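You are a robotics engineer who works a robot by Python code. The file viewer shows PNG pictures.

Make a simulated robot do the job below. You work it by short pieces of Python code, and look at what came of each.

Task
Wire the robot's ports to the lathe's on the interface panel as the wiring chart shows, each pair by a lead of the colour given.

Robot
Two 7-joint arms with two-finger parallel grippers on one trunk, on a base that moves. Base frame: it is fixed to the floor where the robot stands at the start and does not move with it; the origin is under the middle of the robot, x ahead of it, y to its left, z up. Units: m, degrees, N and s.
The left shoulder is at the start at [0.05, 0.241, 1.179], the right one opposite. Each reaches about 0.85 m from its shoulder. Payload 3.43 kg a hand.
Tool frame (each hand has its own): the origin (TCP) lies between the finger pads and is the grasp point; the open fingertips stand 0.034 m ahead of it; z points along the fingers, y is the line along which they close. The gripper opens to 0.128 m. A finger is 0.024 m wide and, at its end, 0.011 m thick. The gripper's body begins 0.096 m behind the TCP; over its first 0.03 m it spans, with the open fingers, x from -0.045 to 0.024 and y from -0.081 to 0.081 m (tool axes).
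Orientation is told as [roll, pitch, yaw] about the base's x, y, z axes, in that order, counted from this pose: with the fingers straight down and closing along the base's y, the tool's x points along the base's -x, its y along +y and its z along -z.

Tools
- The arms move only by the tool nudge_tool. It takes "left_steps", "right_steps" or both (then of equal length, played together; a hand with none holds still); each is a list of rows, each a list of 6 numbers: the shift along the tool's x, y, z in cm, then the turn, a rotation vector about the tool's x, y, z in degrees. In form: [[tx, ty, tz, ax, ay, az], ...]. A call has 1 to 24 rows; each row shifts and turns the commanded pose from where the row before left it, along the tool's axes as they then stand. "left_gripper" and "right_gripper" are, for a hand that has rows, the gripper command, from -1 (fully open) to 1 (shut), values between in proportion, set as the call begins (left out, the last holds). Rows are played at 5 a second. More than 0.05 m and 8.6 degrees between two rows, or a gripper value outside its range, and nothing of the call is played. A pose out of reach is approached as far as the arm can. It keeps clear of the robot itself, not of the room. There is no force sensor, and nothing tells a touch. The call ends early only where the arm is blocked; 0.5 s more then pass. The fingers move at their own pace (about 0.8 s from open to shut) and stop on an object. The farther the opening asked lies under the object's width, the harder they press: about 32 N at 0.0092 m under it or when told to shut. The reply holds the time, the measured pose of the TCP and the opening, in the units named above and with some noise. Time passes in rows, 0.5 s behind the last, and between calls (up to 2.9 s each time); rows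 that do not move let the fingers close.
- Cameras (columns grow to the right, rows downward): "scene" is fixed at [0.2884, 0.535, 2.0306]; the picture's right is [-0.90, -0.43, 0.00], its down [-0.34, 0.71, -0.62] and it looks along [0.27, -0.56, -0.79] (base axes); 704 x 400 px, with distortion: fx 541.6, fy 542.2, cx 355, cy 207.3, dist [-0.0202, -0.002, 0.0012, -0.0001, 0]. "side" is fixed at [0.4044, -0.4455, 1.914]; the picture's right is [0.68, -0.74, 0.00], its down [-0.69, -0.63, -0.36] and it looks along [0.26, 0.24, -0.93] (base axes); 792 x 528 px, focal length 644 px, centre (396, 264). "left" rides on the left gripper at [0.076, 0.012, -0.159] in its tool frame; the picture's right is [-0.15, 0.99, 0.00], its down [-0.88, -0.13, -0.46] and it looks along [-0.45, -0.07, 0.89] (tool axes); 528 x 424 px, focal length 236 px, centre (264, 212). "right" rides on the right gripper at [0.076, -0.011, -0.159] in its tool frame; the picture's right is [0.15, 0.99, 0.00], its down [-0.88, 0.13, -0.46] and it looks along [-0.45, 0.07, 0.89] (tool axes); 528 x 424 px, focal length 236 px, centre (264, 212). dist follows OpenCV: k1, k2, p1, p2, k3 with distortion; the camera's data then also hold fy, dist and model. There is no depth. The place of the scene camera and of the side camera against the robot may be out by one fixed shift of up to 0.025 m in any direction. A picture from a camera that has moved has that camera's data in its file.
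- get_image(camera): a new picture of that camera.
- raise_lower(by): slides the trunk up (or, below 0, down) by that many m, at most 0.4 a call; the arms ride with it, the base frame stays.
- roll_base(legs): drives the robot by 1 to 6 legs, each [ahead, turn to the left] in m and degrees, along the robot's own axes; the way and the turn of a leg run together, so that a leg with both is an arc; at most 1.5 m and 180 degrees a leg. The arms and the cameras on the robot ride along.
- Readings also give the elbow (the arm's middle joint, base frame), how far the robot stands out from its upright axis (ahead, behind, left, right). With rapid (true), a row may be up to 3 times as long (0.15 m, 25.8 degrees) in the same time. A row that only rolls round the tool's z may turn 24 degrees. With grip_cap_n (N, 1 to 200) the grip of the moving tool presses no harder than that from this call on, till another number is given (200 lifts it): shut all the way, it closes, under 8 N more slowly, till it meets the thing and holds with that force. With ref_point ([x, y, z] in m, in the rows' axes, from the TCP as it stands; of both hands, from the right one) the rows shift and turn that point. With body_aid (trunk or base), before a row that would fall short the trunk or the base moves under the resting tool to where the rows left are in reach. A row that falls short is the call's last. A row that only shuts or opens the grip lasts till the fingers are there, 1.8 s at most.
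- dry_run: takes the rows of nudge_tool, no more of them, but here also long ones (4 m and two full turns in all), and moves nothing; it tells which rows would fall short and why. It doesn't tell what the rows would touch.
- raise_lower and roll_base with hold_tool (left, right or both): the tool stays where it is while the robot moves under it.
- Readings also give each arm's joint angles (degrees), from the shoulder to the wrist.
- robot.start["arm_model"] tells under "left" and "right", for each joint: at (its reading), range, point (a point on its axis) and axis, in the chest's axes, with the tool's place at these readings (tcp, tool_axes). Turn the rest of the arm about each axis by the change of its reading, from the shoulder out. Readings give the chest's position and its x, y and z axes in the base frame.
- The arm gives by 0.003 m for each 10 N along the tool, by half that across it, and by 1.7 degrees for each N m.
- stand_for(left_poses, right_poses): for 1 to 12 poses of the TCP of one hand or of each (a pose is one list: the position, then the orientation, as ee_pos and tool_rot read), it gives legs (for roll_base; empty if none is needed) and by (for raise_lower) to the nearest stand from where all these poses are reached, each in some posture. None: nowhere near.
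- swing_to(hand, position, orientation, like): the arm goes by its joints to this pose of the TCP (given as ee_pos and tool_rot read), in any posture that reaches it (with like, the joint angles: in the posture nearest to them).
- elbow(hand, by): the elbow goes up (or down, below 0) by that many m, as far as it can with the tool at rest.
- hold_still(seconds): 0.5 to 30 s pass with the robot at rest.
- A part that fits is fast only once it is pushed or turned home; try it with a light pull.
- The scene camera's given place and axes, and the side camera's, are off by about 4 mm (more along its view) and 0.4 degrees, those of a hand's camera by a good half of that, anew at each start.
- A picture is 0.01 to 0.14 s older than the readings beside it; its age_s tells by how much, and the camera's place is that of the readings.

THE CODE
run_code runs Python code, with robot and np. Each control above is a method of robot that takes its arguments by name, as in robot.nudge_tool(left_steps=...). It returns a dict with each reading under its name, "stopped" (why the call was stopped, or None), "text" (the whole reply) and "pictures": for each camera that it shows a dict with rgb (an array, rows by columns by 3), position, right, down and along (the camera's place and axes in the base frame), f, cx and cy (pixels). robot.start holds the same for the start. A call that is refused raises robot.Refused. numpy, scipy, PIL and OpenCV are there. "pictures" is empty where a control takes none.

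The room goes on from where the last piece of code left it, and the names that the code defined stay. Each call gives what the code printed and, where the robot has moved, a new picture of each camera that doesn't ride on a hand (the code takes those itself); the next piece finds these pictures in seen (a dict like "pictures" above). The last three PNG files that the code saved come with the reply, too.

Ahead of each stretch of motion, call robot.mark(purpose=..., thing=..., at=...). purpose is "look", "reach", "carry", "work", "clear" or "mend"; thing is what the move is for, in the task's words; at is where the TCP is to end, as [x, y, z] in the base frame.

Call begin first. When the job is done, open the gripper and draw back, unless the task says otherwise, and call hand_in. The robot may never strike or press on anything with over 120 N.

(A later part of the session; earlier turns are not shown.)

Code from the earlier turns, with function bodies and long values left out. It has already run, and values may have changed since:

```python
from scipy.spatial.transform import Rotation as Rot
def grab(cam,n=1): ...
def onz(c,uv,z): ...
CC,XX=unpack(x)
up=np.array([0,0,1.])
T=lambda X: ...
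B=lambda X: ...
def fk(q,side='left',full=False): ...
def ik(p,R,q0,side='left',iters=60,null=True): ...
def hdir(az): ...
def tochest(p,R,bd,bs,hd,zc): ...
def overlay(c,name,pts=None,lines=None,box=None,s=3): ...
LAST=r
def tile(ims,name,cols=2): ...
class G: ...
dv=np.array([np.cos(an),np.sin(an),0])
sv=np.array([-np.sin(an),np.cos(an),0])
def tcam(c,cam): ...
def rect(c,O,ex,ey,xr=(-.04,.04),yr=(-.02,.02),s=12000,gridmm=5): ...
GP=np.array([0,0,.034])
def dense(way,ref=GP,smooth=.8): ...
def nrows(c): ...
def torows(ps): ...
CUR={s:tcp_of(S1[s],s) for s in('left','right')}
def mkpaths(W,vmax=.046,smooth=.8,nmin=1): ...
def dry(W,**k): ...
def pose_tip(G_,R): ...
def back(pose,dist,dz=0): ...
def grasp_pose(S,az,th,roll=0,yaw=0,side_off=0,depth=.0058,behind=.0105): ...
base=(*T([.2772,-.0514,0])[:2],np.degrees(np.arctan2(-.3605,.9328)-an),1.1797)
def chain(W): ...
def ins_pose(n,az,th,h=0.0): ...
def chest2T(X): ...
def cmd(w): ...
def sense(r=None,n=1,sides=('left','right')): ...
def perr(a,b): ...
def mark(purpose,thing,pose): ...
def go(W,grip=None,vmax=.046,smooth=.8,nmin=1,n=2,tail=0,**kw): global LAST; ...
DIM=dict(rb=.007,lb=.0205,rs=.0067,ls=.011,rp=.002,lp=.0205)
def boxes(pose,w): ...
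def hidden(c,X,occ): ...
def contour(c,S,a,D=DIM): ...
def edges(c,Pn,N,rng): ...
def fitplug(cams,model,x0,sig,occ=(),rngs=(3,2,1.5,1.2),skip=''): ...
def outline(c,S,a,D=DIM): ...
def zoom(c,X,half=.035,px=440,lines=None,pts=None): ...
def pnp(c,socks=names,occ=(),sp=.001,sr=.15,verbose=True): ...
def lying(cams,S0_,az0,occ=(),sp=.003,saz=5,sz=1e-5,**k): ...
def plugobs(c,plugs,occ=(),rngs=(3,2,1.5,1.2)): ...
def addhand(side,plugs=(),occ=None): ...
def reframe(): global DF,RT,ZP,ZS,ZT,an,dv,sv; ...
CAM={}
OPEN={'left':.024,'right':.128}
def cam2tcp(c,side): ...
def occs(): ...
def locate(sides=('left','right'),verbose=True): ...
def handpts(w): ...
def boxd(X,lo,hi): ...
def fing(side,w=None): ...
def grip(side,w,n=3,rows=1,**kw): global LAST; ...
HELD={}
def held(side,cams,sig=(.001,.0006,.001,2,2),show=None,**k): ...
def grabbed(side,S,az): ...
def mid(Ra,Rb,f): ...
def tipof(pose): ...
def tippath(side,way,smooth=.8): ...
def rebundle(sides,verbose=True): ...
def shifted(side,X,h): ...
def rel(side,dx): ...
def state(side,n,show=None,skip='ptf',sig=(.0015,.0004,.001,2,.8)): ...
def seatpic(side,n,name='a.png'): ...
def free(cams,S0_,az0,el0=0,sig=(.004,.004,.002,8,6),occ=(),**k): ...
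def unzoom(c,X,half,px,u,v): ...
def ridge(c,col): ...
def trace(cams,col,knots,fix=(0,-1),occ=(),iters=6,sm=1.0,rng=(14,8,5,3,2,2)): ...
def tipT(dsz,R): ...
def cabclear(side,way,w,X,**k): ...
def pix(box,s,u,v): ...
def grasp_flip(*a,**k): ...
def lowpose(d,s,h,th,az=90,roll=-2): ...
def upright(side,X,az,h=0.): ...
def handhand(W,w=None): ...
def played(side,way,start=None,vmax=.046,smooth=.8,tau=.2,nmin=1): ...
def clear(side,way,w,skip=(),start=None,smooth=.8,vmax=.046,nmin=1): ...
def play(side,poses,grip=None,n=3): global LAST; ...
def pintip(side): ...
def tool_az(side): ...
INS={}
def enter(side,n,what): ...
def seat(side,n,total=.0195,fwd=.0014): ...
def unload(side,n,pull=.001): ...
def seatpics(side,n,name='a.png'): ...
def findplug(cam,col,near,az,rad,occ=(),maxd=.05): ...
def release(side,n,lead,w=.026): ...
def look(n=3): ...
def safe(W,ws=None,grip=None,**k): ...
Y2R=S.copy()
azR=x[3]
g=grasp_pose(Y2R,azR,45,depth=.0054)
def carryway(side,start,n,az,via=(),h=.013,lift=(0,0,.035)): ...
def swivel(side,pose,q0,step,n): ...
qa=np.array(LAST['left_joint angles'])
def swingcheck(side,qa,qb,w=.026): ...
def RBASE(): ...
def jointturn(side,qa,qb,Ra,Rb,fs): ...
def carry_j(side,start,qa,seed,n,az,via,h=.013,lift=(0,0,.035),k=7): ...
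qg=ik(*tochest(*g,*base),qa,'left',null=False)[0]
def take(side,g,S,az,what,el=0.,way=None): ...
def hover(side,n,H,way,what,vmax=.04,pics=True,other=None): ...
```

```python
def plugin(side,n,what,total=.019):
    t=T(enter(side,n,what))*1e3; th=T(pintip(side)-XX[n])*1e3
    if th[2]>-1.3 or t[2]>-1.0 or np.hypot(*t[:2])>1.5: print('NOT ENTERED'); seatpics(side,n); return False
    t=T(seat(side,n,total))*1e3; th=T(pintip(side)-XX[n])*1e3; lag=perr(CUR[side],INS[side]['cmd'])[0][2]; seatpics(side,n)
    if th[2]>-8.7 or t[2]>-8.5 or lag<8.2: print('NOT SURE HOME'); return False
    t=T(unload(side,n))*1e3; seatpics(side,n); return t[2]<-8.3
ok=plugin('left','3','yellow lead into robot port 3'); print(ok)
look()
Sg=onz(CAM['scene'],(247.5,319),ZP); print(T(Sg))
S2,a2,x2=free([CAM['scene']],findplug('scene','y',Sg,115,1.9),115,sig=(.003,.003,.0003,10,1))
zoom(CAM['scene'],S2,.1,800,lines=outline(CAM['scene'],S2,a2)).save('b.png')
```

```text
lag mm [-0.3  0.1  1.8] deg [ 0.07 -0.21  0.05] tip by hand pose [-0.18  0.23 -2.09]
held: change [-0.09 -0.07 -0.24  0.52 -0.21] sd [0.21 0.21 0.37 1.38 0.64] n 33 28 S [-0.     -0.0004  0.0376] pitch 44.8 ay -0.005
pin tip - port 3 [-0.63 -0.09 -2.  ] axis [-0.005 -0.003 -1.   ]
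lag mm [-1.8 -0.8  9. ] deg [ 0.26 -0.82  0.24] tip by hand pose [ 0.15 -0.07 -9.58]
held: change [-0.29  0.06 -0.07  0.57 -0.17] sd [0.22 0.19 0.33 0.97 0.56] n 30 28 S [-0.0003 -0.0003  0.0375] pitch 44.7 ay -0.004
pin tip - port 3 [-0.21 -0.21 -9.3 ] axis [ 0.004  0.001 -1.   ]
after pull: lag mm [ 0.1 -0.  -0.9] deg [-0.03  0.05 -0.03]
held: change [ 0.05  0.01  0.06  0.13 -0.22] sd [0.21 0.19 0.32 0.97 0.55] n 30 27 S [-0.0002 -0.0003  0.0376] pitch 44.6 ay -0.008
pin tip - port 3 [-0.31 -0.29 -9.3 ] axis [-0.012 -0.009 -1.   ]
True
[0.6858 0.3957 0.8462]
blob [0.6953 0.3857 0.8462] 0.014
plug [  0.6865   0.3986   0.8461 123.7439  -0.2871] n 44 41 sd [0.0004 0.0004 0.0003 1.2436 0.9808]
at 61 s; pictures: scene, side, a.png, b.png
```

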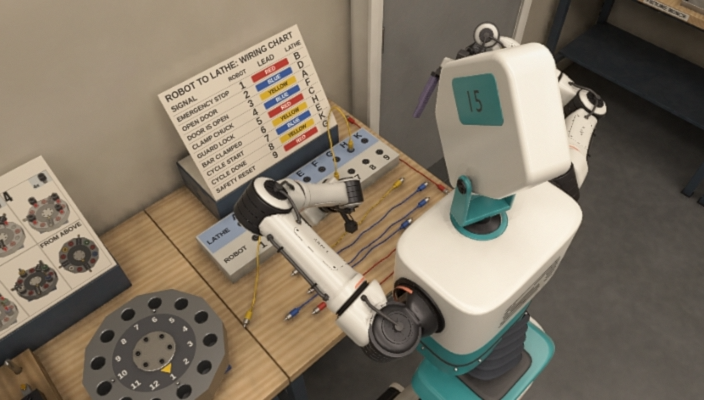

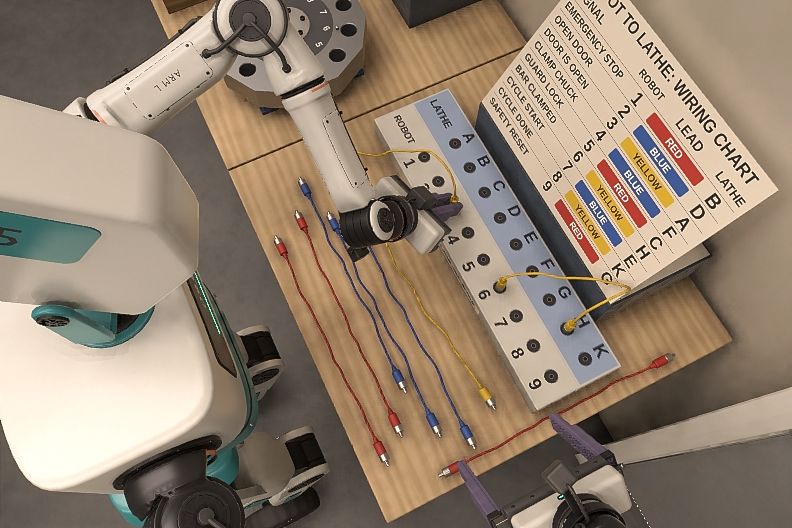

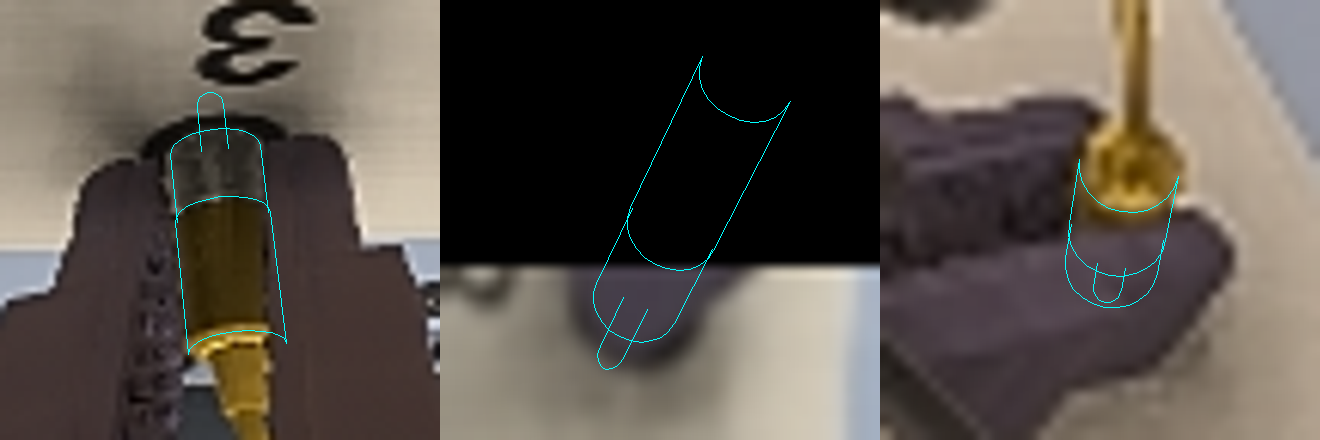

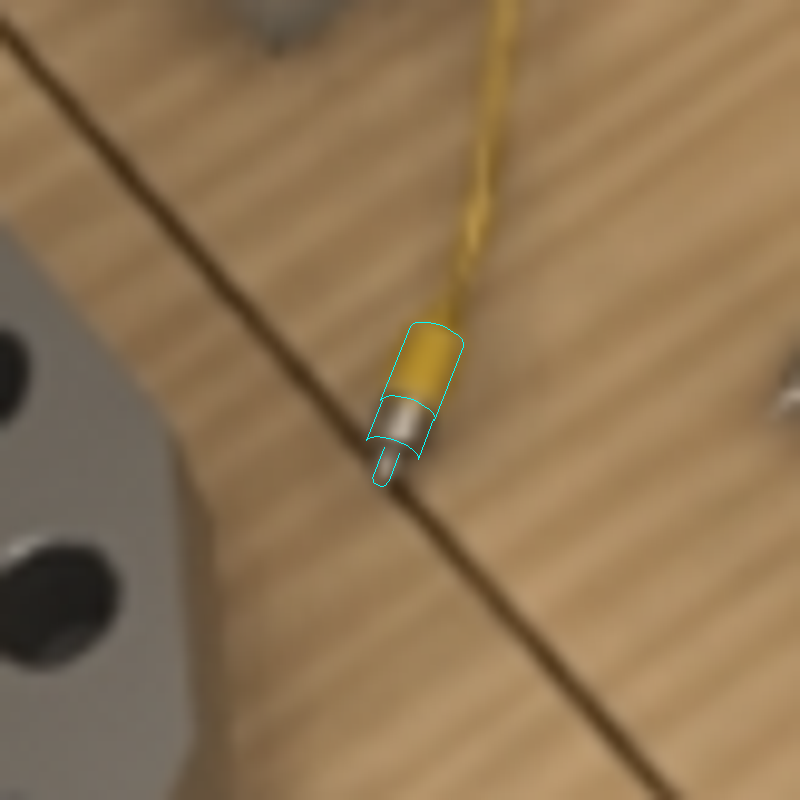

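```python
Y2L=S2.copy(); azL=x2[3]
t3=T(XX['3']); tp=T(Y2L-a2*.031)
X=trace([CAM[k] for k in('left','side','scene')],'y',[t3+[0,0,.042],t3+[0,.012,.075],[.825,.195,.972],[.805,.24,.935],[.775,.28,.885],[.745,.32,.85],tp],occ=occs(),sm=.6); print(X[::6])
qa=np.array(LAST['left_joint angles'])
def cabclear(side,way,w,X,**k):
    Pd,RR=dense([CUR[side]]+list(way),**k); Xb=B(X); out=[]; bx=boxes(None,w)+[(None,np.array([.02,-.02,-.2]),np.array([.105,.035,-.145]))]
    for i in range(0,400,21):
        L=(Xb-Pd[i])@RR[i].as_matrix(); out.append(min(boxd(L,lo,hi).min() for _,lo,hi in bx))
    print('cable clear',np.round(np.array(out)*1e3).astype(int))
for th in(40,35):
    gf=grasp_flip(Y2L,azL,th,yaw=-14,depth=.0054); pre=back(gf,.015,.025); Ra=CUR['left'][1]
    way=[back(CUR['left'],.05),tipT([.735,.17,.955],mid(Ra,gf[1],.2)),tipT([.68,.31,.94],mid(Ra,gf[1],.7)),pre]
    print(th,np.round(ik(*tochest(*gf,*base),qa,'left',null=False)[0]),np.round(ik(*tochest(*gf,*base),qa,'left')[0]))
    dry({'left':way+[gf]}); cabclear('left',way+[gf],.03,X)
c=CAM['side']; S,a,x=free([c,CAM['scene']],findplug('side','y',B([.745,-.19,ZP]),-80,2.7),-80,sig=(.003,.003,.0003,10,1))
```

```text
length 0.355 seen [41, 64, 21]
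[[0.8415 0.1389 0.9255]
 [0.8426 0.1537 0.9597]
 [0.8372 0.1791 0.9759]
 [0.8302 0.2048 0.9737]
 [0.8242 0.2251 0.9558]
 [0.8157 0.2435 0.9332]
 [0.803  0.2629 0.9141]
 [0.7903 0.279  0.8983]
 [0.7821 0.2881 0.884 ]
 [0.7743 0.2955 0.8709]
 [0.7589 0.3112 0.8594]
 [0.7275 0.3454 0.85  ]]
40 [ 101.   30. -129.   95.  -89.   95.  -10.] [  96.   33. -122.   95.  -94.  101.  -10.]
rows 15 every row is in reach
cable clear [18 18 34 50 66 79 83 83 83 84 85 86 86 85 73 60 47 35 21 16]
35 [ 103.   34. -129.   98.  -90.   92.  -11.] [  96.   38. -118.   98.  -96.   99.  -11.]
rows 15 every row is in reach
cable clear [18 18 34 50 66 79 83 83 83 84 85 86 86 85 74 60 48 36 22 17]
blob [ 0.7405 -0.1678  0.8462] 0.023
plug [  0.7427  -0.1798   0.846  -79.8965  -0.3143] n 88 70 sd [0.0002 0.0003 0.0003 0.8182 0.9634]
at 61 s; pictures: scene, side
```

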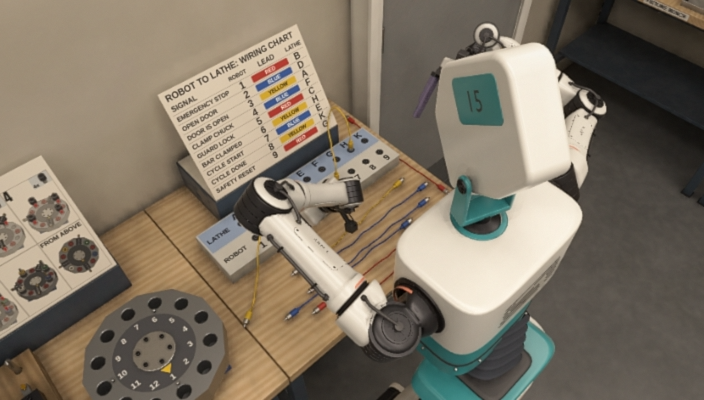

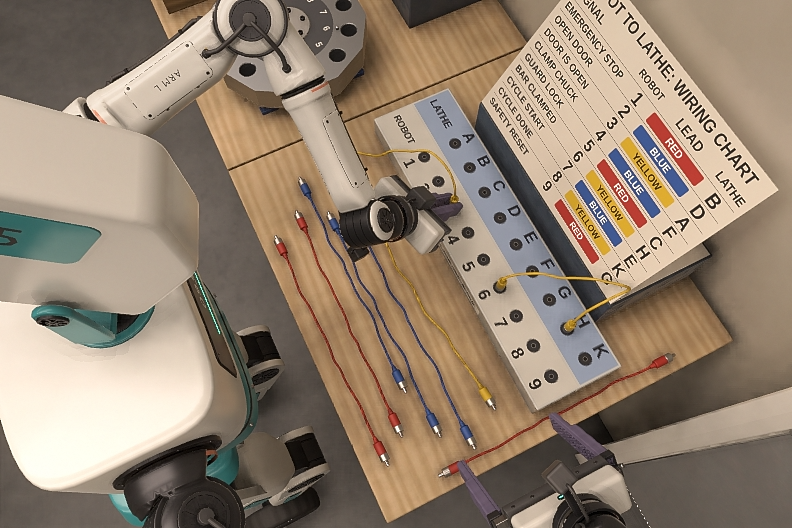

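```python
release('left','3','Y2',w=.029)
gf=grasp_flip(Y2L,azL,42,yaw=-12,depth=.0054); pre=back(gf,.012,.022); Ra=CUR['left'][1]
way=[back(CUR['left'],.05),tipT([.735,.17,.955],mid(Ra,gf[1],.2)),tipT([.68,.31,.94],mid(Ra,gf[1],.7)),pre]
if safe({'left':way}):
    mark('reach','yellow lead',gf); r=go({'left':way},n=4); locate(); look(); print('vis err',perr(CUR['left'],pre),'reading',perr((np.array(r['left_ee_pos']),CUR['left'][1]),pre)[0])
    S,a,x=free([CAM['left']],Y2L,azL,sig=(.002,.002,.0015,5,.5),occ=occs())
    S_s,a_s,x_s=free([CAM['scene']],Y2L,azL,sig=(.002,.002,.0001,5,.5),occ=occs())
    overlay(CAM['left'],'a.png',None,outline(CAM['left'],S,a)+fing('left'),(140,90,400,280),5)
```

```text
t 62.1 open 0.0296 None
clear mm {'panel': (6.4, 0.0, 'finger'), 'plug3': (6.4, 1.4, 'finger')}
hand to hand 266
rows 15 every row is in reach
left rows 15 t 65.6 err mm [1.1 0.4 0.1] deg [-0.28 -0.07 -0.12] open 0.0296 q [ 106.   27. -132.   93.  -83.   97.  -11.]
["left joints allow a turn about the tool's z of: [160.0, -180.0]"]
pnp: no sockets
pnp 45789CDEFGK shift [ 0.44 -0.02  0.28] [-0.02  0.02  0.03] rms 0.24
vis err (array([1.0762, 0.3611, 0.1342]), array([-0.2784, -0.0742, -0.1245])) reading [2.6423 2.7703 0.4775]
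plug [  0.6859   0.3986   0.8477 122.327    0.0132] n 35 32 sd [0.0004 0.0013 0.0008 1.0486 0.4859]
plug [  0.6866   0.3985   0.8461 124.9166  -0.005 ] n 38 34 sd [0.0004 0.0004 0.0001 1.3627 0.4984]
at 66 s; pictures: scene, side, a.png
```

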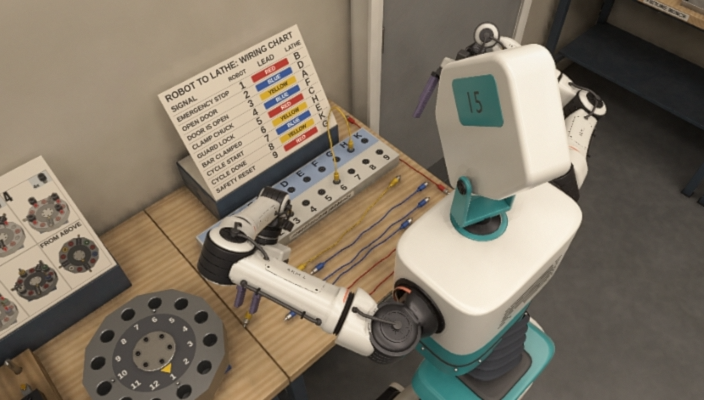

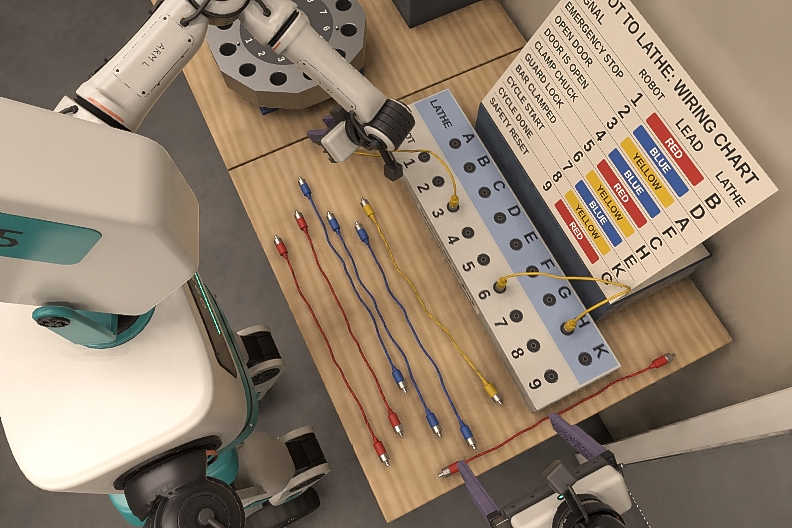

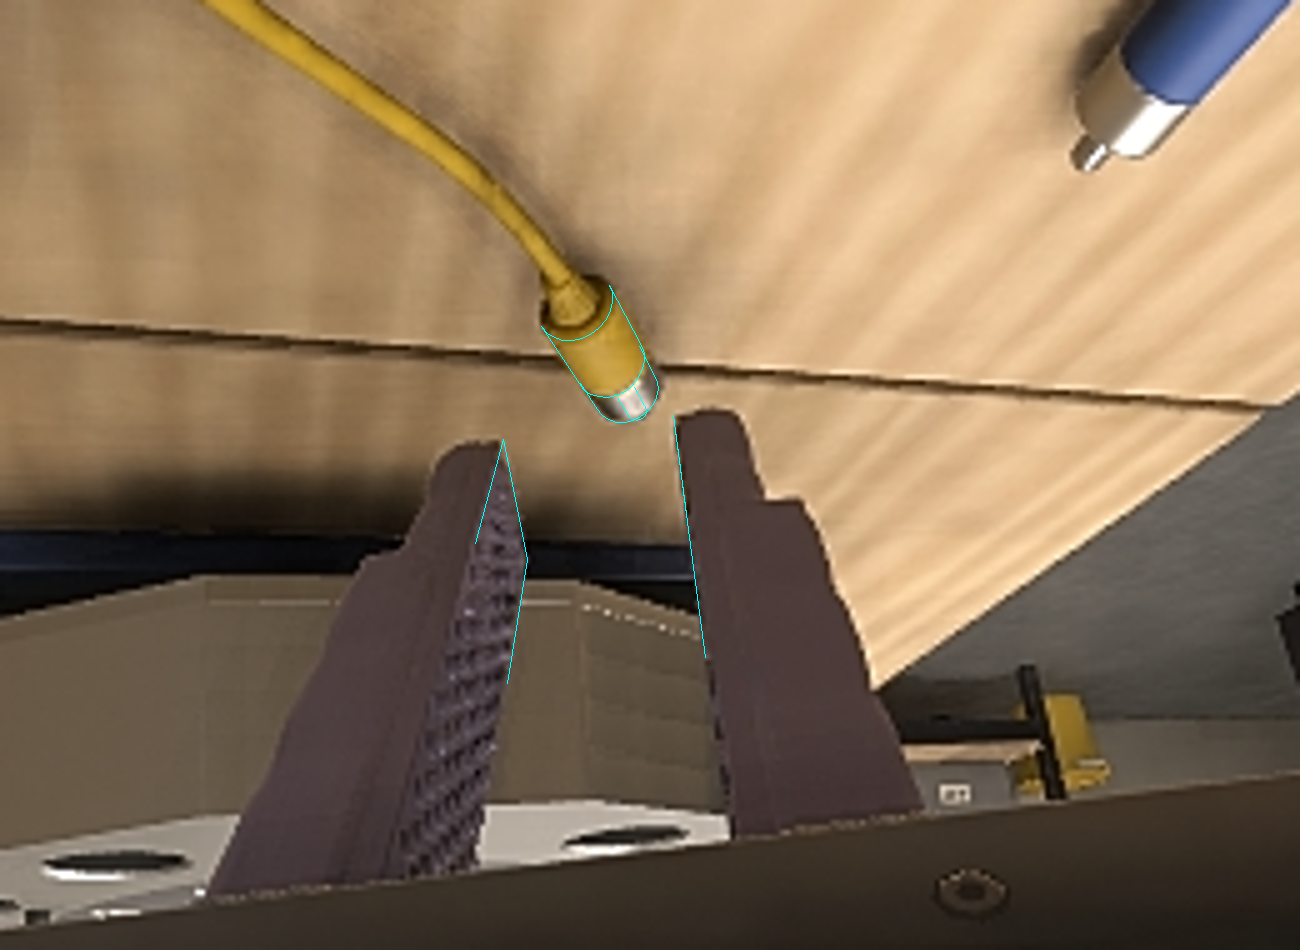

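```python
def y3():
    CAM['side']=tcam(grab('side',3),'side')
    o=free([CAM['side']],findplug('side','y',B([.76,-.17,ZP]),-78,2.7),-78,sig=(.003,.003,.0001,10,.5)); free([CAM['side']],findplug('side','y',B([.714,.21,ZP]),90,2.7),90,sig=(.003,.003,.0001,10,.5)); return o
y3()
def take(side,g,S,az,what,el=0.,way=None,zs=.0001):
    mark('reach',what,g); go({side:(way or [])+[g]},vmax=.014,smooth=.1,n=3); locate(verbose=False); e=perr(CUR[side],g); print('vis err',np.round(e[0],1),np.round(e[1],2),len(CAM[side]['obs']))
    if len(CAM[side]['obs'])<2:   # no sockets in view: trust the short move
        c=CAM[side]; Q=g[1]@CUR[side][1].T; c['position']=g[0]+Q@(c['position']-CUR[side][0])
        for k in('right','down','along'): c[k]=Q@c[k]
        CUR[side]=g
    S1_,a1,x=free([CAM[side]],S,az,el,sig=(.0015,.0015,zs,4,.3),occ=occs()); p,R=CUR[side]; loc=R.T@(S1_-p); low=T(p+R@np.array([-.0115 if (R.T@a1)[0]>0 else .0115,0,.034]))[2]
    print('plug in tool',loc,'depth mm',round((S1_[2]-low)*1e3,1))
    if abs((R.T@(S1_-a1*.0105-p))[1])>OPEN[side]/2-.006 or S1_[2]-low<.0035: print('NOT CLOSED'); zoom(CAM[side],S1_,.045,660,lines=outline(CAM[side],S1_,a1)+fing(side)).save('a.png'); return False
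    a=R.T@a1; C=R.T@(S1_-a1*.0105-p); C[1]=0; a[1]=0; a/=np.linalg.norm(a); HELD[side]=(C+a*.0105,a); keep=CUR[side]
    grip(side,0); locate(verbose=False)
    held(side,[CAM[side]],sig=(.001,.0004,.0004,.7,.5),show='a.png')
    if len(CAM[side]['obs'])<2: CUR[side]=keep
    return .0125<OPEN[side]<.0145
gf=grasp_flip(S,123.5,42,yaw=-12,depth=.0052)
print(take('left',gf,S,123.5,'yellow lead',zs=.0006))
y3()
rect(CAM['side'],B([.76,.03,.847]),-sv,-dv,(-.36,.33),(-.22,.27),2000,0).save('b.png')
```

```text
blob [ 0.7516 -0.1658  0.8462] 0.009
plug [  0.7535  -0.1797   0.8462 -81.1575  -0.1152] n 44 35 sd [0.0002 0.0002 0.0001 1.336  0.495 ]
blob [0.7118 0.2117 0.8462] 0.003
plug [ 0.7118  0.2241  0.8462 90.093  -0.0348] n 44 43 sd [0.0002 0.0003 0.0001 0.9448 0.4931]
left rows 4 t 66.8 err mm [-0.7  0.6  0.3] deg [0.14 0.24 0.03] open 0.0296 q [ 102.   27. -133.   92.  -85.   95.  -10.]
["left joints allow a turn about the tool's z of: [160.0, -180.0]"]
vis err [-0.7  0.6  0.3] [0.14 0.24 0.03] 0
plug [  0.6856   0.3992   0.8482 123.5162   0.0358] n 35 35 sd [0.0003 0.0008 0.0004 0.6819 0.294 ]
plug in tool [-0.0004  0.0022  0.037 ] depth mm 5.7
t 68.5 open 0.0137 None
held: change [ 0.12 -0.02  0.01 -0.1  -0.07] sd [0.64 0.13 0.31 0.64 0.43] n 23 22 S [-0.0007 -0.      0.0372] pitch 138.1 ay -0.001
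True
blob [ 0.764  -0.1633  0.8462] 0.008
plug [  0.7669  -0.1757   0.8462 -80.2315   0.0897] n 44 35 sd [0.0002 0.0004 0.0001 0.8746 0.4995]
blob [0.7118 0.2117 0.8462] 0.003
plug [ 0.7117  0.224   0.8462 90.2809 -0.0334] n 44 41 sd [0.0002 0.0003 0.0001 0.9716 0.4942]
at 69 s; pictures: scene, side, a.png, b.png
```

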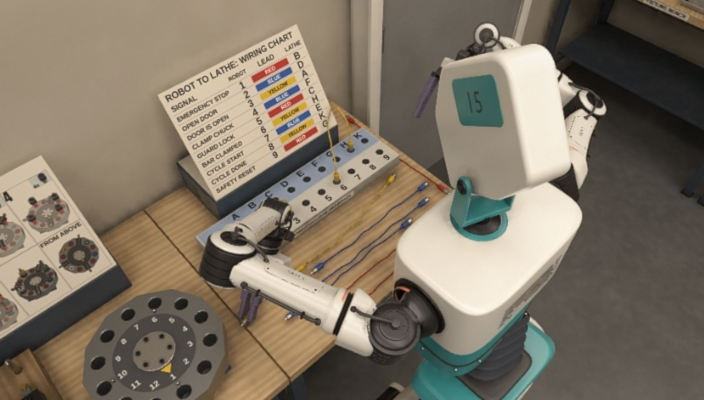

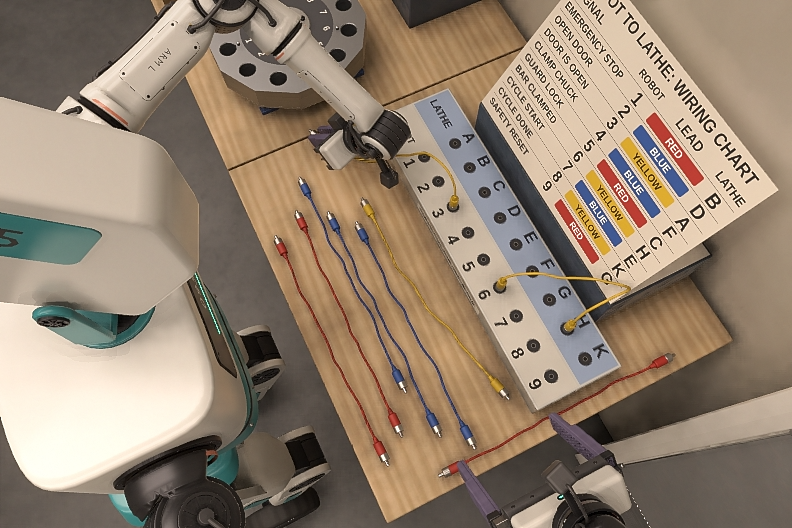

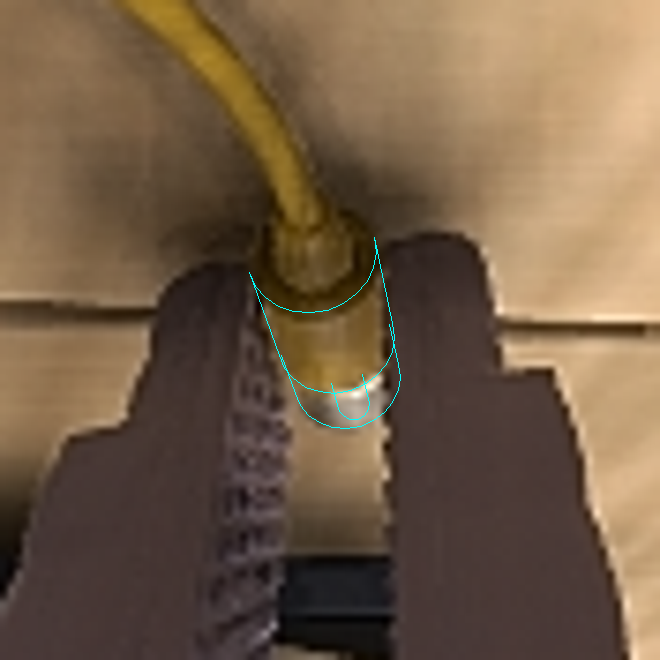

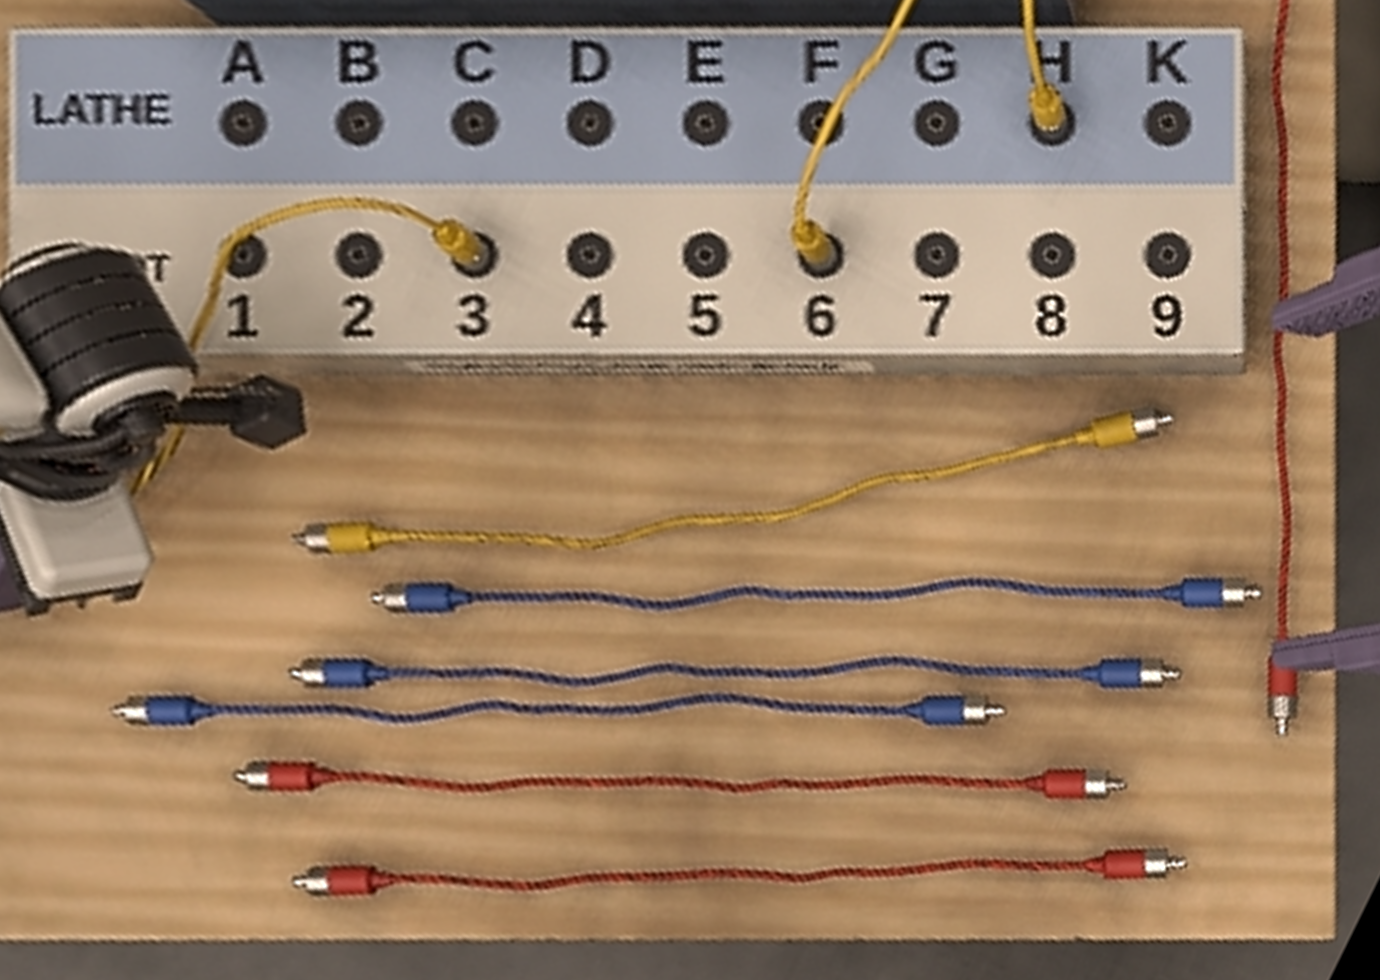

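```python
w=carry_j('left',CUR['left'],np.array(LAST['left_joint angles']),[105,35,-120,105,-130,55,70],'A',5,[[.73,.33,.93],[.82,.275,.955]],lift=(.005,-.01,.035),h=.014)
for p in w: print(T(tipof(p)),T(p[1][:,2]),T(p[1]@HELD['left'][1]))
hover('left','A',w[-1],w,'yellow lead to lathe port A')
```

```text
target joints [ 100.   40. -117.  108. -142.   62.   95.] 0.0
[0.6935 0.3878 0.8852] [-0.2239  0.6201 -0.7519] [-0.3774  0.926  -0.0116]
[0.7134 0.3564 0.9096] [-0.0521  0.586  -0.8087] [-0.4524  0.8772 -0.1605]
[0.7359 0.3264 0.9316] [ 0.1227  0.5268 -0.8411] [-0.4775  0.8008 -0.3616]
[0.7728 0.3038 0.9419] [ 0.2937  0.4445 -0.8462] [-0.4395  0.6844 -0.5817]
[0.8097 0.2813 0.9521] [ 0.4541  0.3426 -0.8224] [-0.3408  0.5208 -0.7827]
[0.85   0.2641 0.9524] [ 0.5968  0.2254 -0.77  ] [-0.1984  0.3109 -0.9295]
[0.8916 0.249  0.9487] [ 0.7159  0.0978 -0.6913] [-0.0395  0.066  -0.997 ]
[0.9036 0.25   0.9207] [ 0.7419  0.0641 -0.6674] [-0.  0. -1.]
clear mm {'table': (3.0, 0.0, 'finger'), 'panel': (14.0, 21.0, 'pin')}
hand to hand 378
rows 17 every row is in reach
left rows 17 t 72.5 err mm [-1.1 -1.  -0.8] deg [ 0.05  0.16 -0.42] open 0.0137 q [ 103.   39. -121.  108. -141.   60.   97.]
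["left joints allow a turn about the tool's z of: [290.0, -120.0]"]
pnp BCDE shift [ 0.37 -0.32 -0.02] [ 0.06 -0.03  0.06] rms 0.48
pnp 45789CDEFGK shift [ 0.43 -0.06  0.33] [-0.02  0.02  0.03] rms 0.25
vis err [-0.6 -1.1 -0.8]
held: change [ 0.45 -0.06 -0.02 -0.16  0.01] sd [0.54 0.13 0.3  1.34 0.59] n 36 31 S [-0.001  -0.0001  0.0375] pitch 138.3 ay -0.001
tip [-0.78 -1.14 12.73] axis [-0.005  0.001 -1.   ]
at 72 s; pictures: scene, side, a.png, b.png
```

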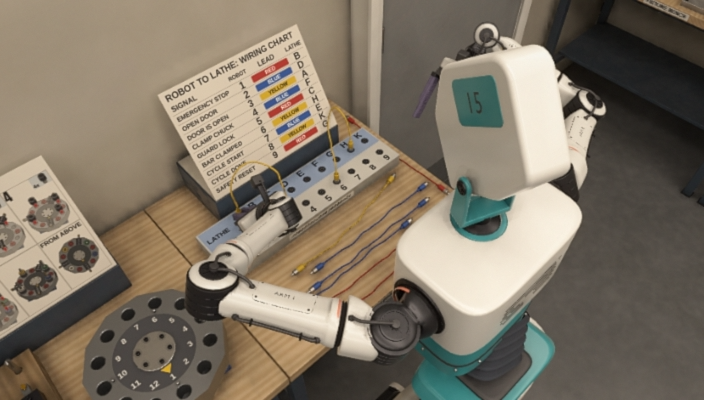

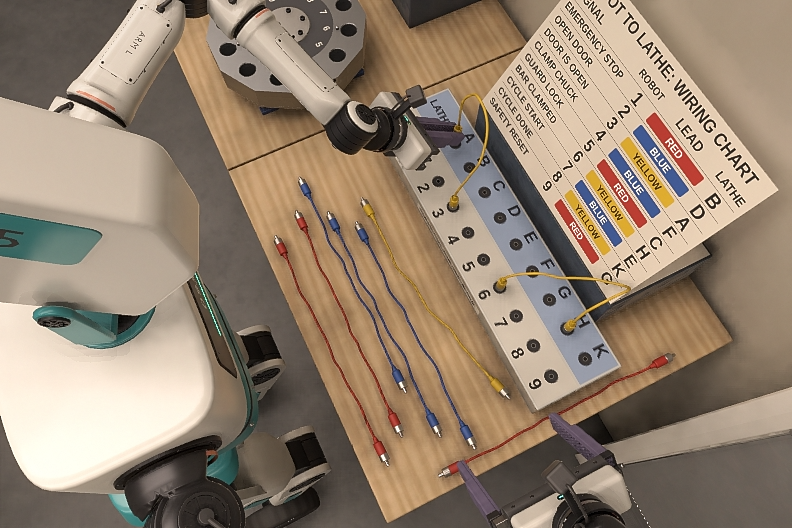

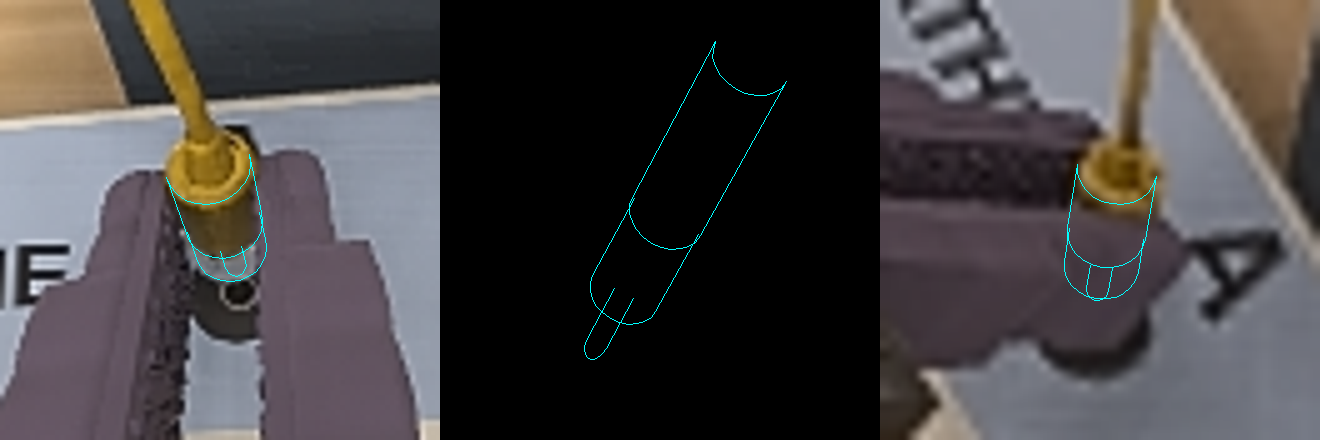

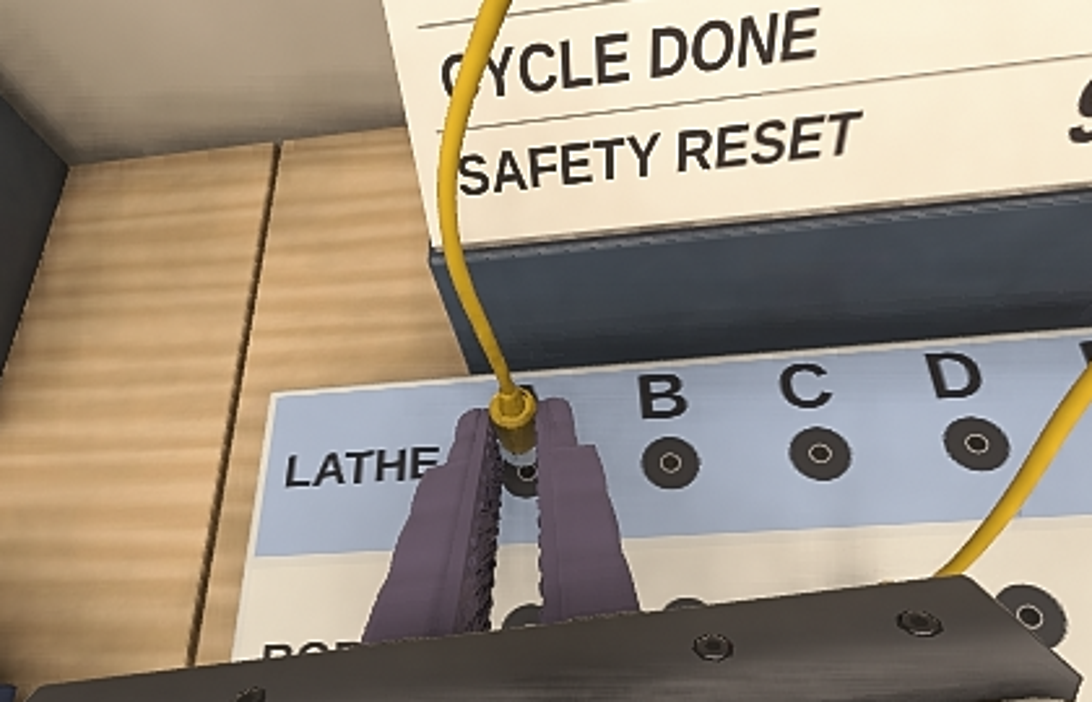

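```python
ok=plugin('left','A','yellow lead into lathe port A'); print(ok)
S,a,x=y3()
```

```text
lag mm [ 0.  -0.2  4.3] deg [ 0.15 -0.56  0.57] tip by hand pose [0.45 0.17 0.56]
held: change [-0.    0.1  -0.18 -0.46 -0.19] sd [0.63 0.16 0.32 1.08 0.58] n 36 32 S [-0.0009 -0.      0.0376] pitch 138.7 ay -0.004
pin tip - port A [0.38 0.17 0.57] axis [-0.004  0.007 -1.   ]
NOT ENTERED
False
blob [ 0.7646 -0.1643  0.8462] 0.007
plug [  0.7678  -0.1769   0.8462 -77.6852  -0.0567] n 44 39 sd [0.0002 0.0002 0.0001 1.1166 0.4954]
blob [0.7117 0.2118 0.8462] 0.003
plug [ 0.7117  0.2242  0.8462 90.1835 -0.0451] n 44 42 sd [0.0002 0.0003 0.0001 0.8617 0.4953]
at 74 s; pictures: scene, side, a.png
```

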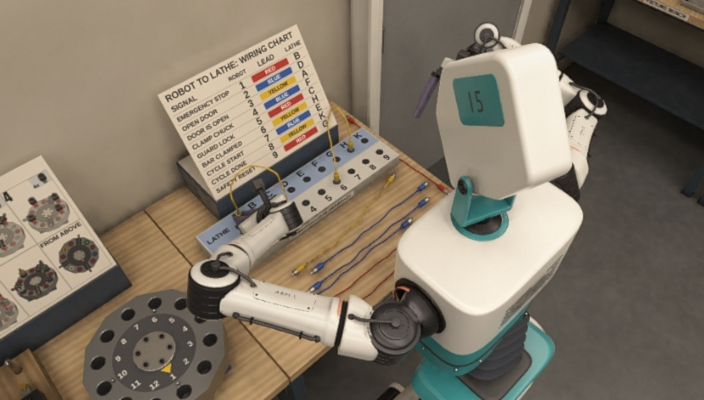

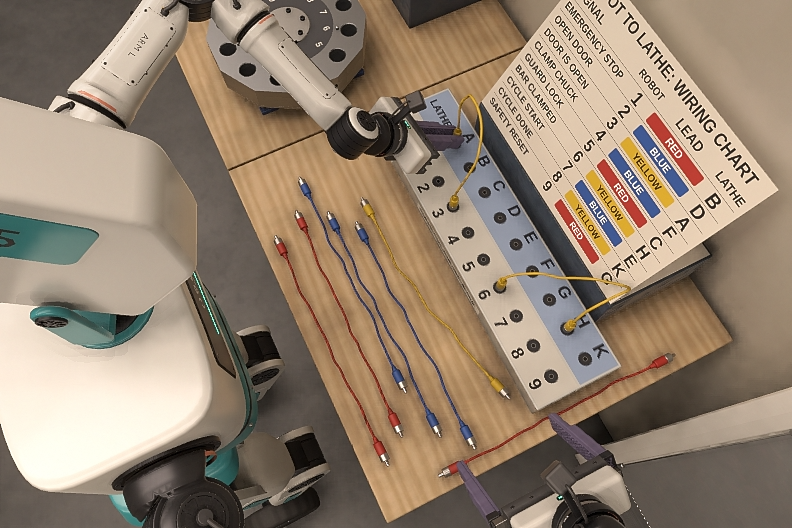

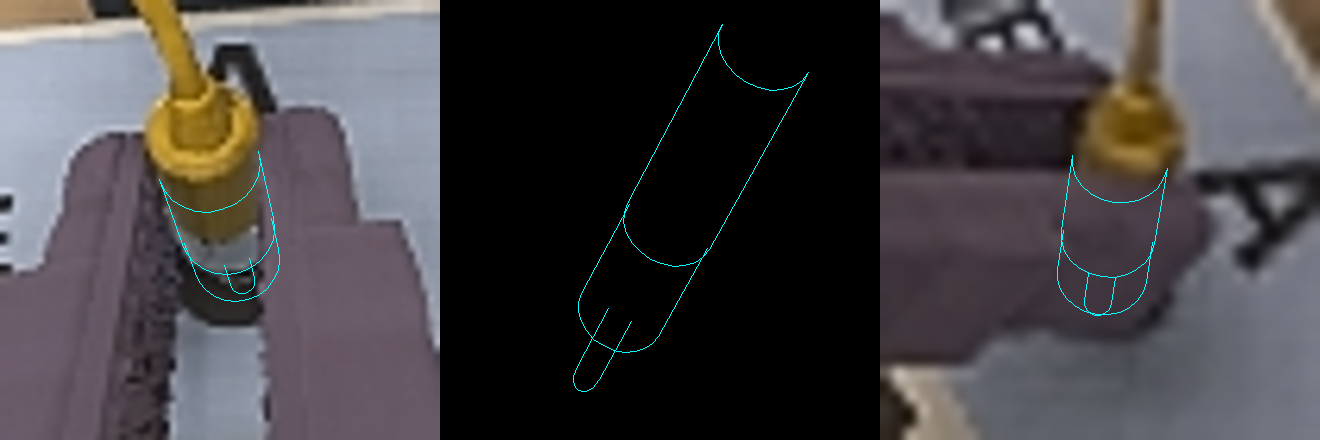

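```python
sense(None,8); locate(); look(8)
p,R=CUR['left']; S_,a_=HELD['left']; S=p+R@S_; a=R@a_; print(T(pintip('left')-XX['A'])*1e3,T(a))
ring=lambda n:[[XX[n]+r_*hdir(t_) for t_ in range(0,361,15)] for r_ in(.011,.004)]
tile([zoom(CAM['left'],XX['A']+up*.012,.028,660),zoom(CAM['left'],XX['A']+up*.012,.028,660,lines=outline(CAM['left'],S,a)+ring('A')),zoom(CAM['scene'],XX['A']+up*.012,.04,660),zoom(CAM['scene'],XX['A']+up*.012,.04,660,lines=outline(CAM['scene'],S,a)+ring('A'))],'a.png')
tile([zoom(CAM['side'],XX['A']+up*.012,.035,660,lines=outline(CAM['side'],S,a)+ring('A')),overlay(CAM['left'],None,XX,None,(200,110,460,280),2.5)],'b.png')
```

```text
pnp BCDE shift [ 0.48 -1.48  0.46] [-0.06 -0.05 -0.03] rms 0.35
pnp 45789CDEFGK shift [-0.01  0.39  0.44] [ 0.04  0.02 -0.04] rms 0.25
[0.4492 0.1722 0.5593] [ 0.0047  0.004  -1.    ]
at 74 s; pictures: a.png, b.png
```

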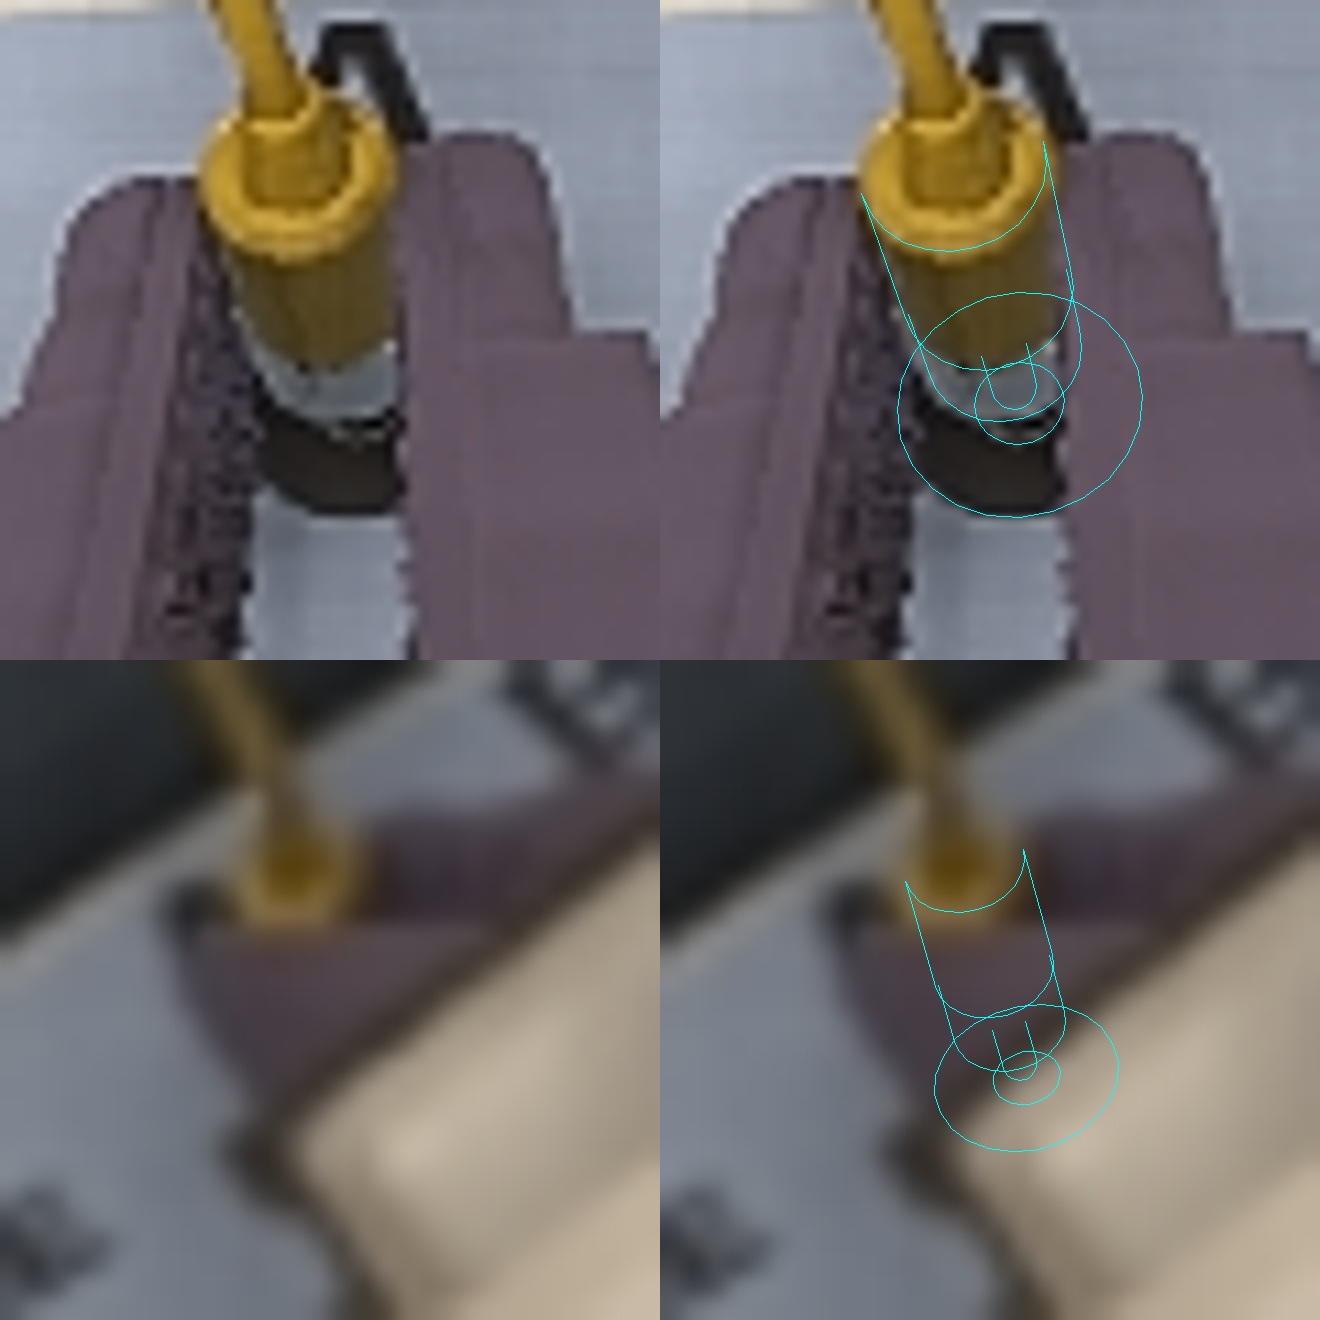

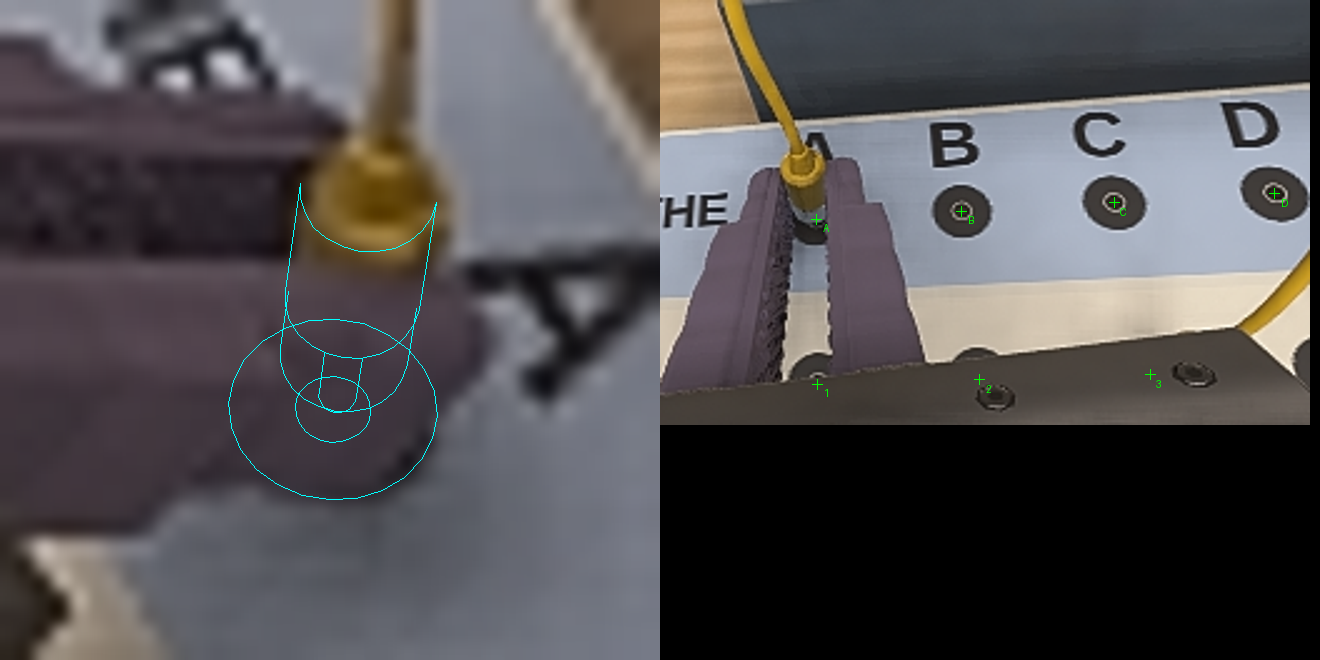

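```python
def retry(side,n,corr,what):
    c=INS[side]['cmd']; p,R=CUR[side]; lag=(p+R@(HELD[side][0]+HELD[side][1]*DIM['lp']))[2]-(c[0]+c[1]@(HELD[side][0]+HELD[side][1]*DIM['lp']))[2]; corr=B([corr[0],corr[1],0]); U=lag+.001
    mark('mend',what,(c[0]+corr,c[1]))
    play(side,[(p+up*U+corr*.3,R),(p+up*U+corr,R),(p+up*(U-.001)+corr,R),(p+up*(U/2-.0005)+corr,R),(p+corr,R)]); INS[side]['cmd']=(c[0]+corr,c[1]); locate(verbose=False)
    e=perr(CUR[side],INS[side]['cmd']); print('lag mm',np.round(e[0],1),'deg',np.round(e[1],2),'tip by hand pose',np.round(T(pintip(side)-XX[n])*1e3,2))
    t=state(side,n,skip='pt',sig=(.001,.0004,.0006,1.5,.7)); HELD[side]=INS[side]['held']; return t
def finish(side,n,what,total=.019):
    th=T(pintip(side)-XX[n])*1e3
    if th[2]>-.9: print('NOT ENTERED'); seatpics(side,n); return False
    mark('work',what,(CUR[side][0]-up*.0075,CUR[side][1]))
    t=T(seat(side,n,total))*1e3; th=T(pintip(side)-XX[n])*1e3; lag=perr(CUR[side],INS[side]['cmd'])[0][2]; seatpics(side,n)
    if th[2]>-8.6 or t[2]>-8.4 or lag<8.2: print('NOT SURE HOME'); return False
    t=T(unload(side,n))*1e3; seatpics(side,n); return t[2]<-8.2
t=retry('left','A',(-.0009,-.0002),'yellow lead into lathe port A')
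ok=finish('left','A','yellow lead into lathe port A'); print(ok)
```

```text
lag mm [ 0.5 -0.3  2.7] deg [-0.01 -0.54  0.44] tip by hand pose [ 0.   -0.33 -1.  ]
held: change [ 0.29  0.14 -0.25 -1.13 -0.04] sd [0.64 0.16 0.31 1.22 0.59] n 34 29 S [-0.0012  0.      0.0378] pitch 139.4 ay -0.002
pin tip - port A [-0.35 -0.48 -1.29] axis [-0.015  0.    -1.   ]
lag mm [-1.4 -0.6 10.8] deg [ 0.15 -1.21  0.58] tip by hand pose [ 0.08 -0.27 -7.62]
held: change [ 0.54 -0.18  0.04 -1.22 -0.51] sd [0.79 0.2  0.38 0.92 0.56] n 26 19 S [-0.0016 -0.0004  0.0377] pitch 139.5 ay -0.01
pin tip - port A [-0.65  0.11 -8.16] axis [-0.006  0.011 -1.   ]
NOT SURE HOME
False
at 76 s; pictures: scene, side, a.png
```

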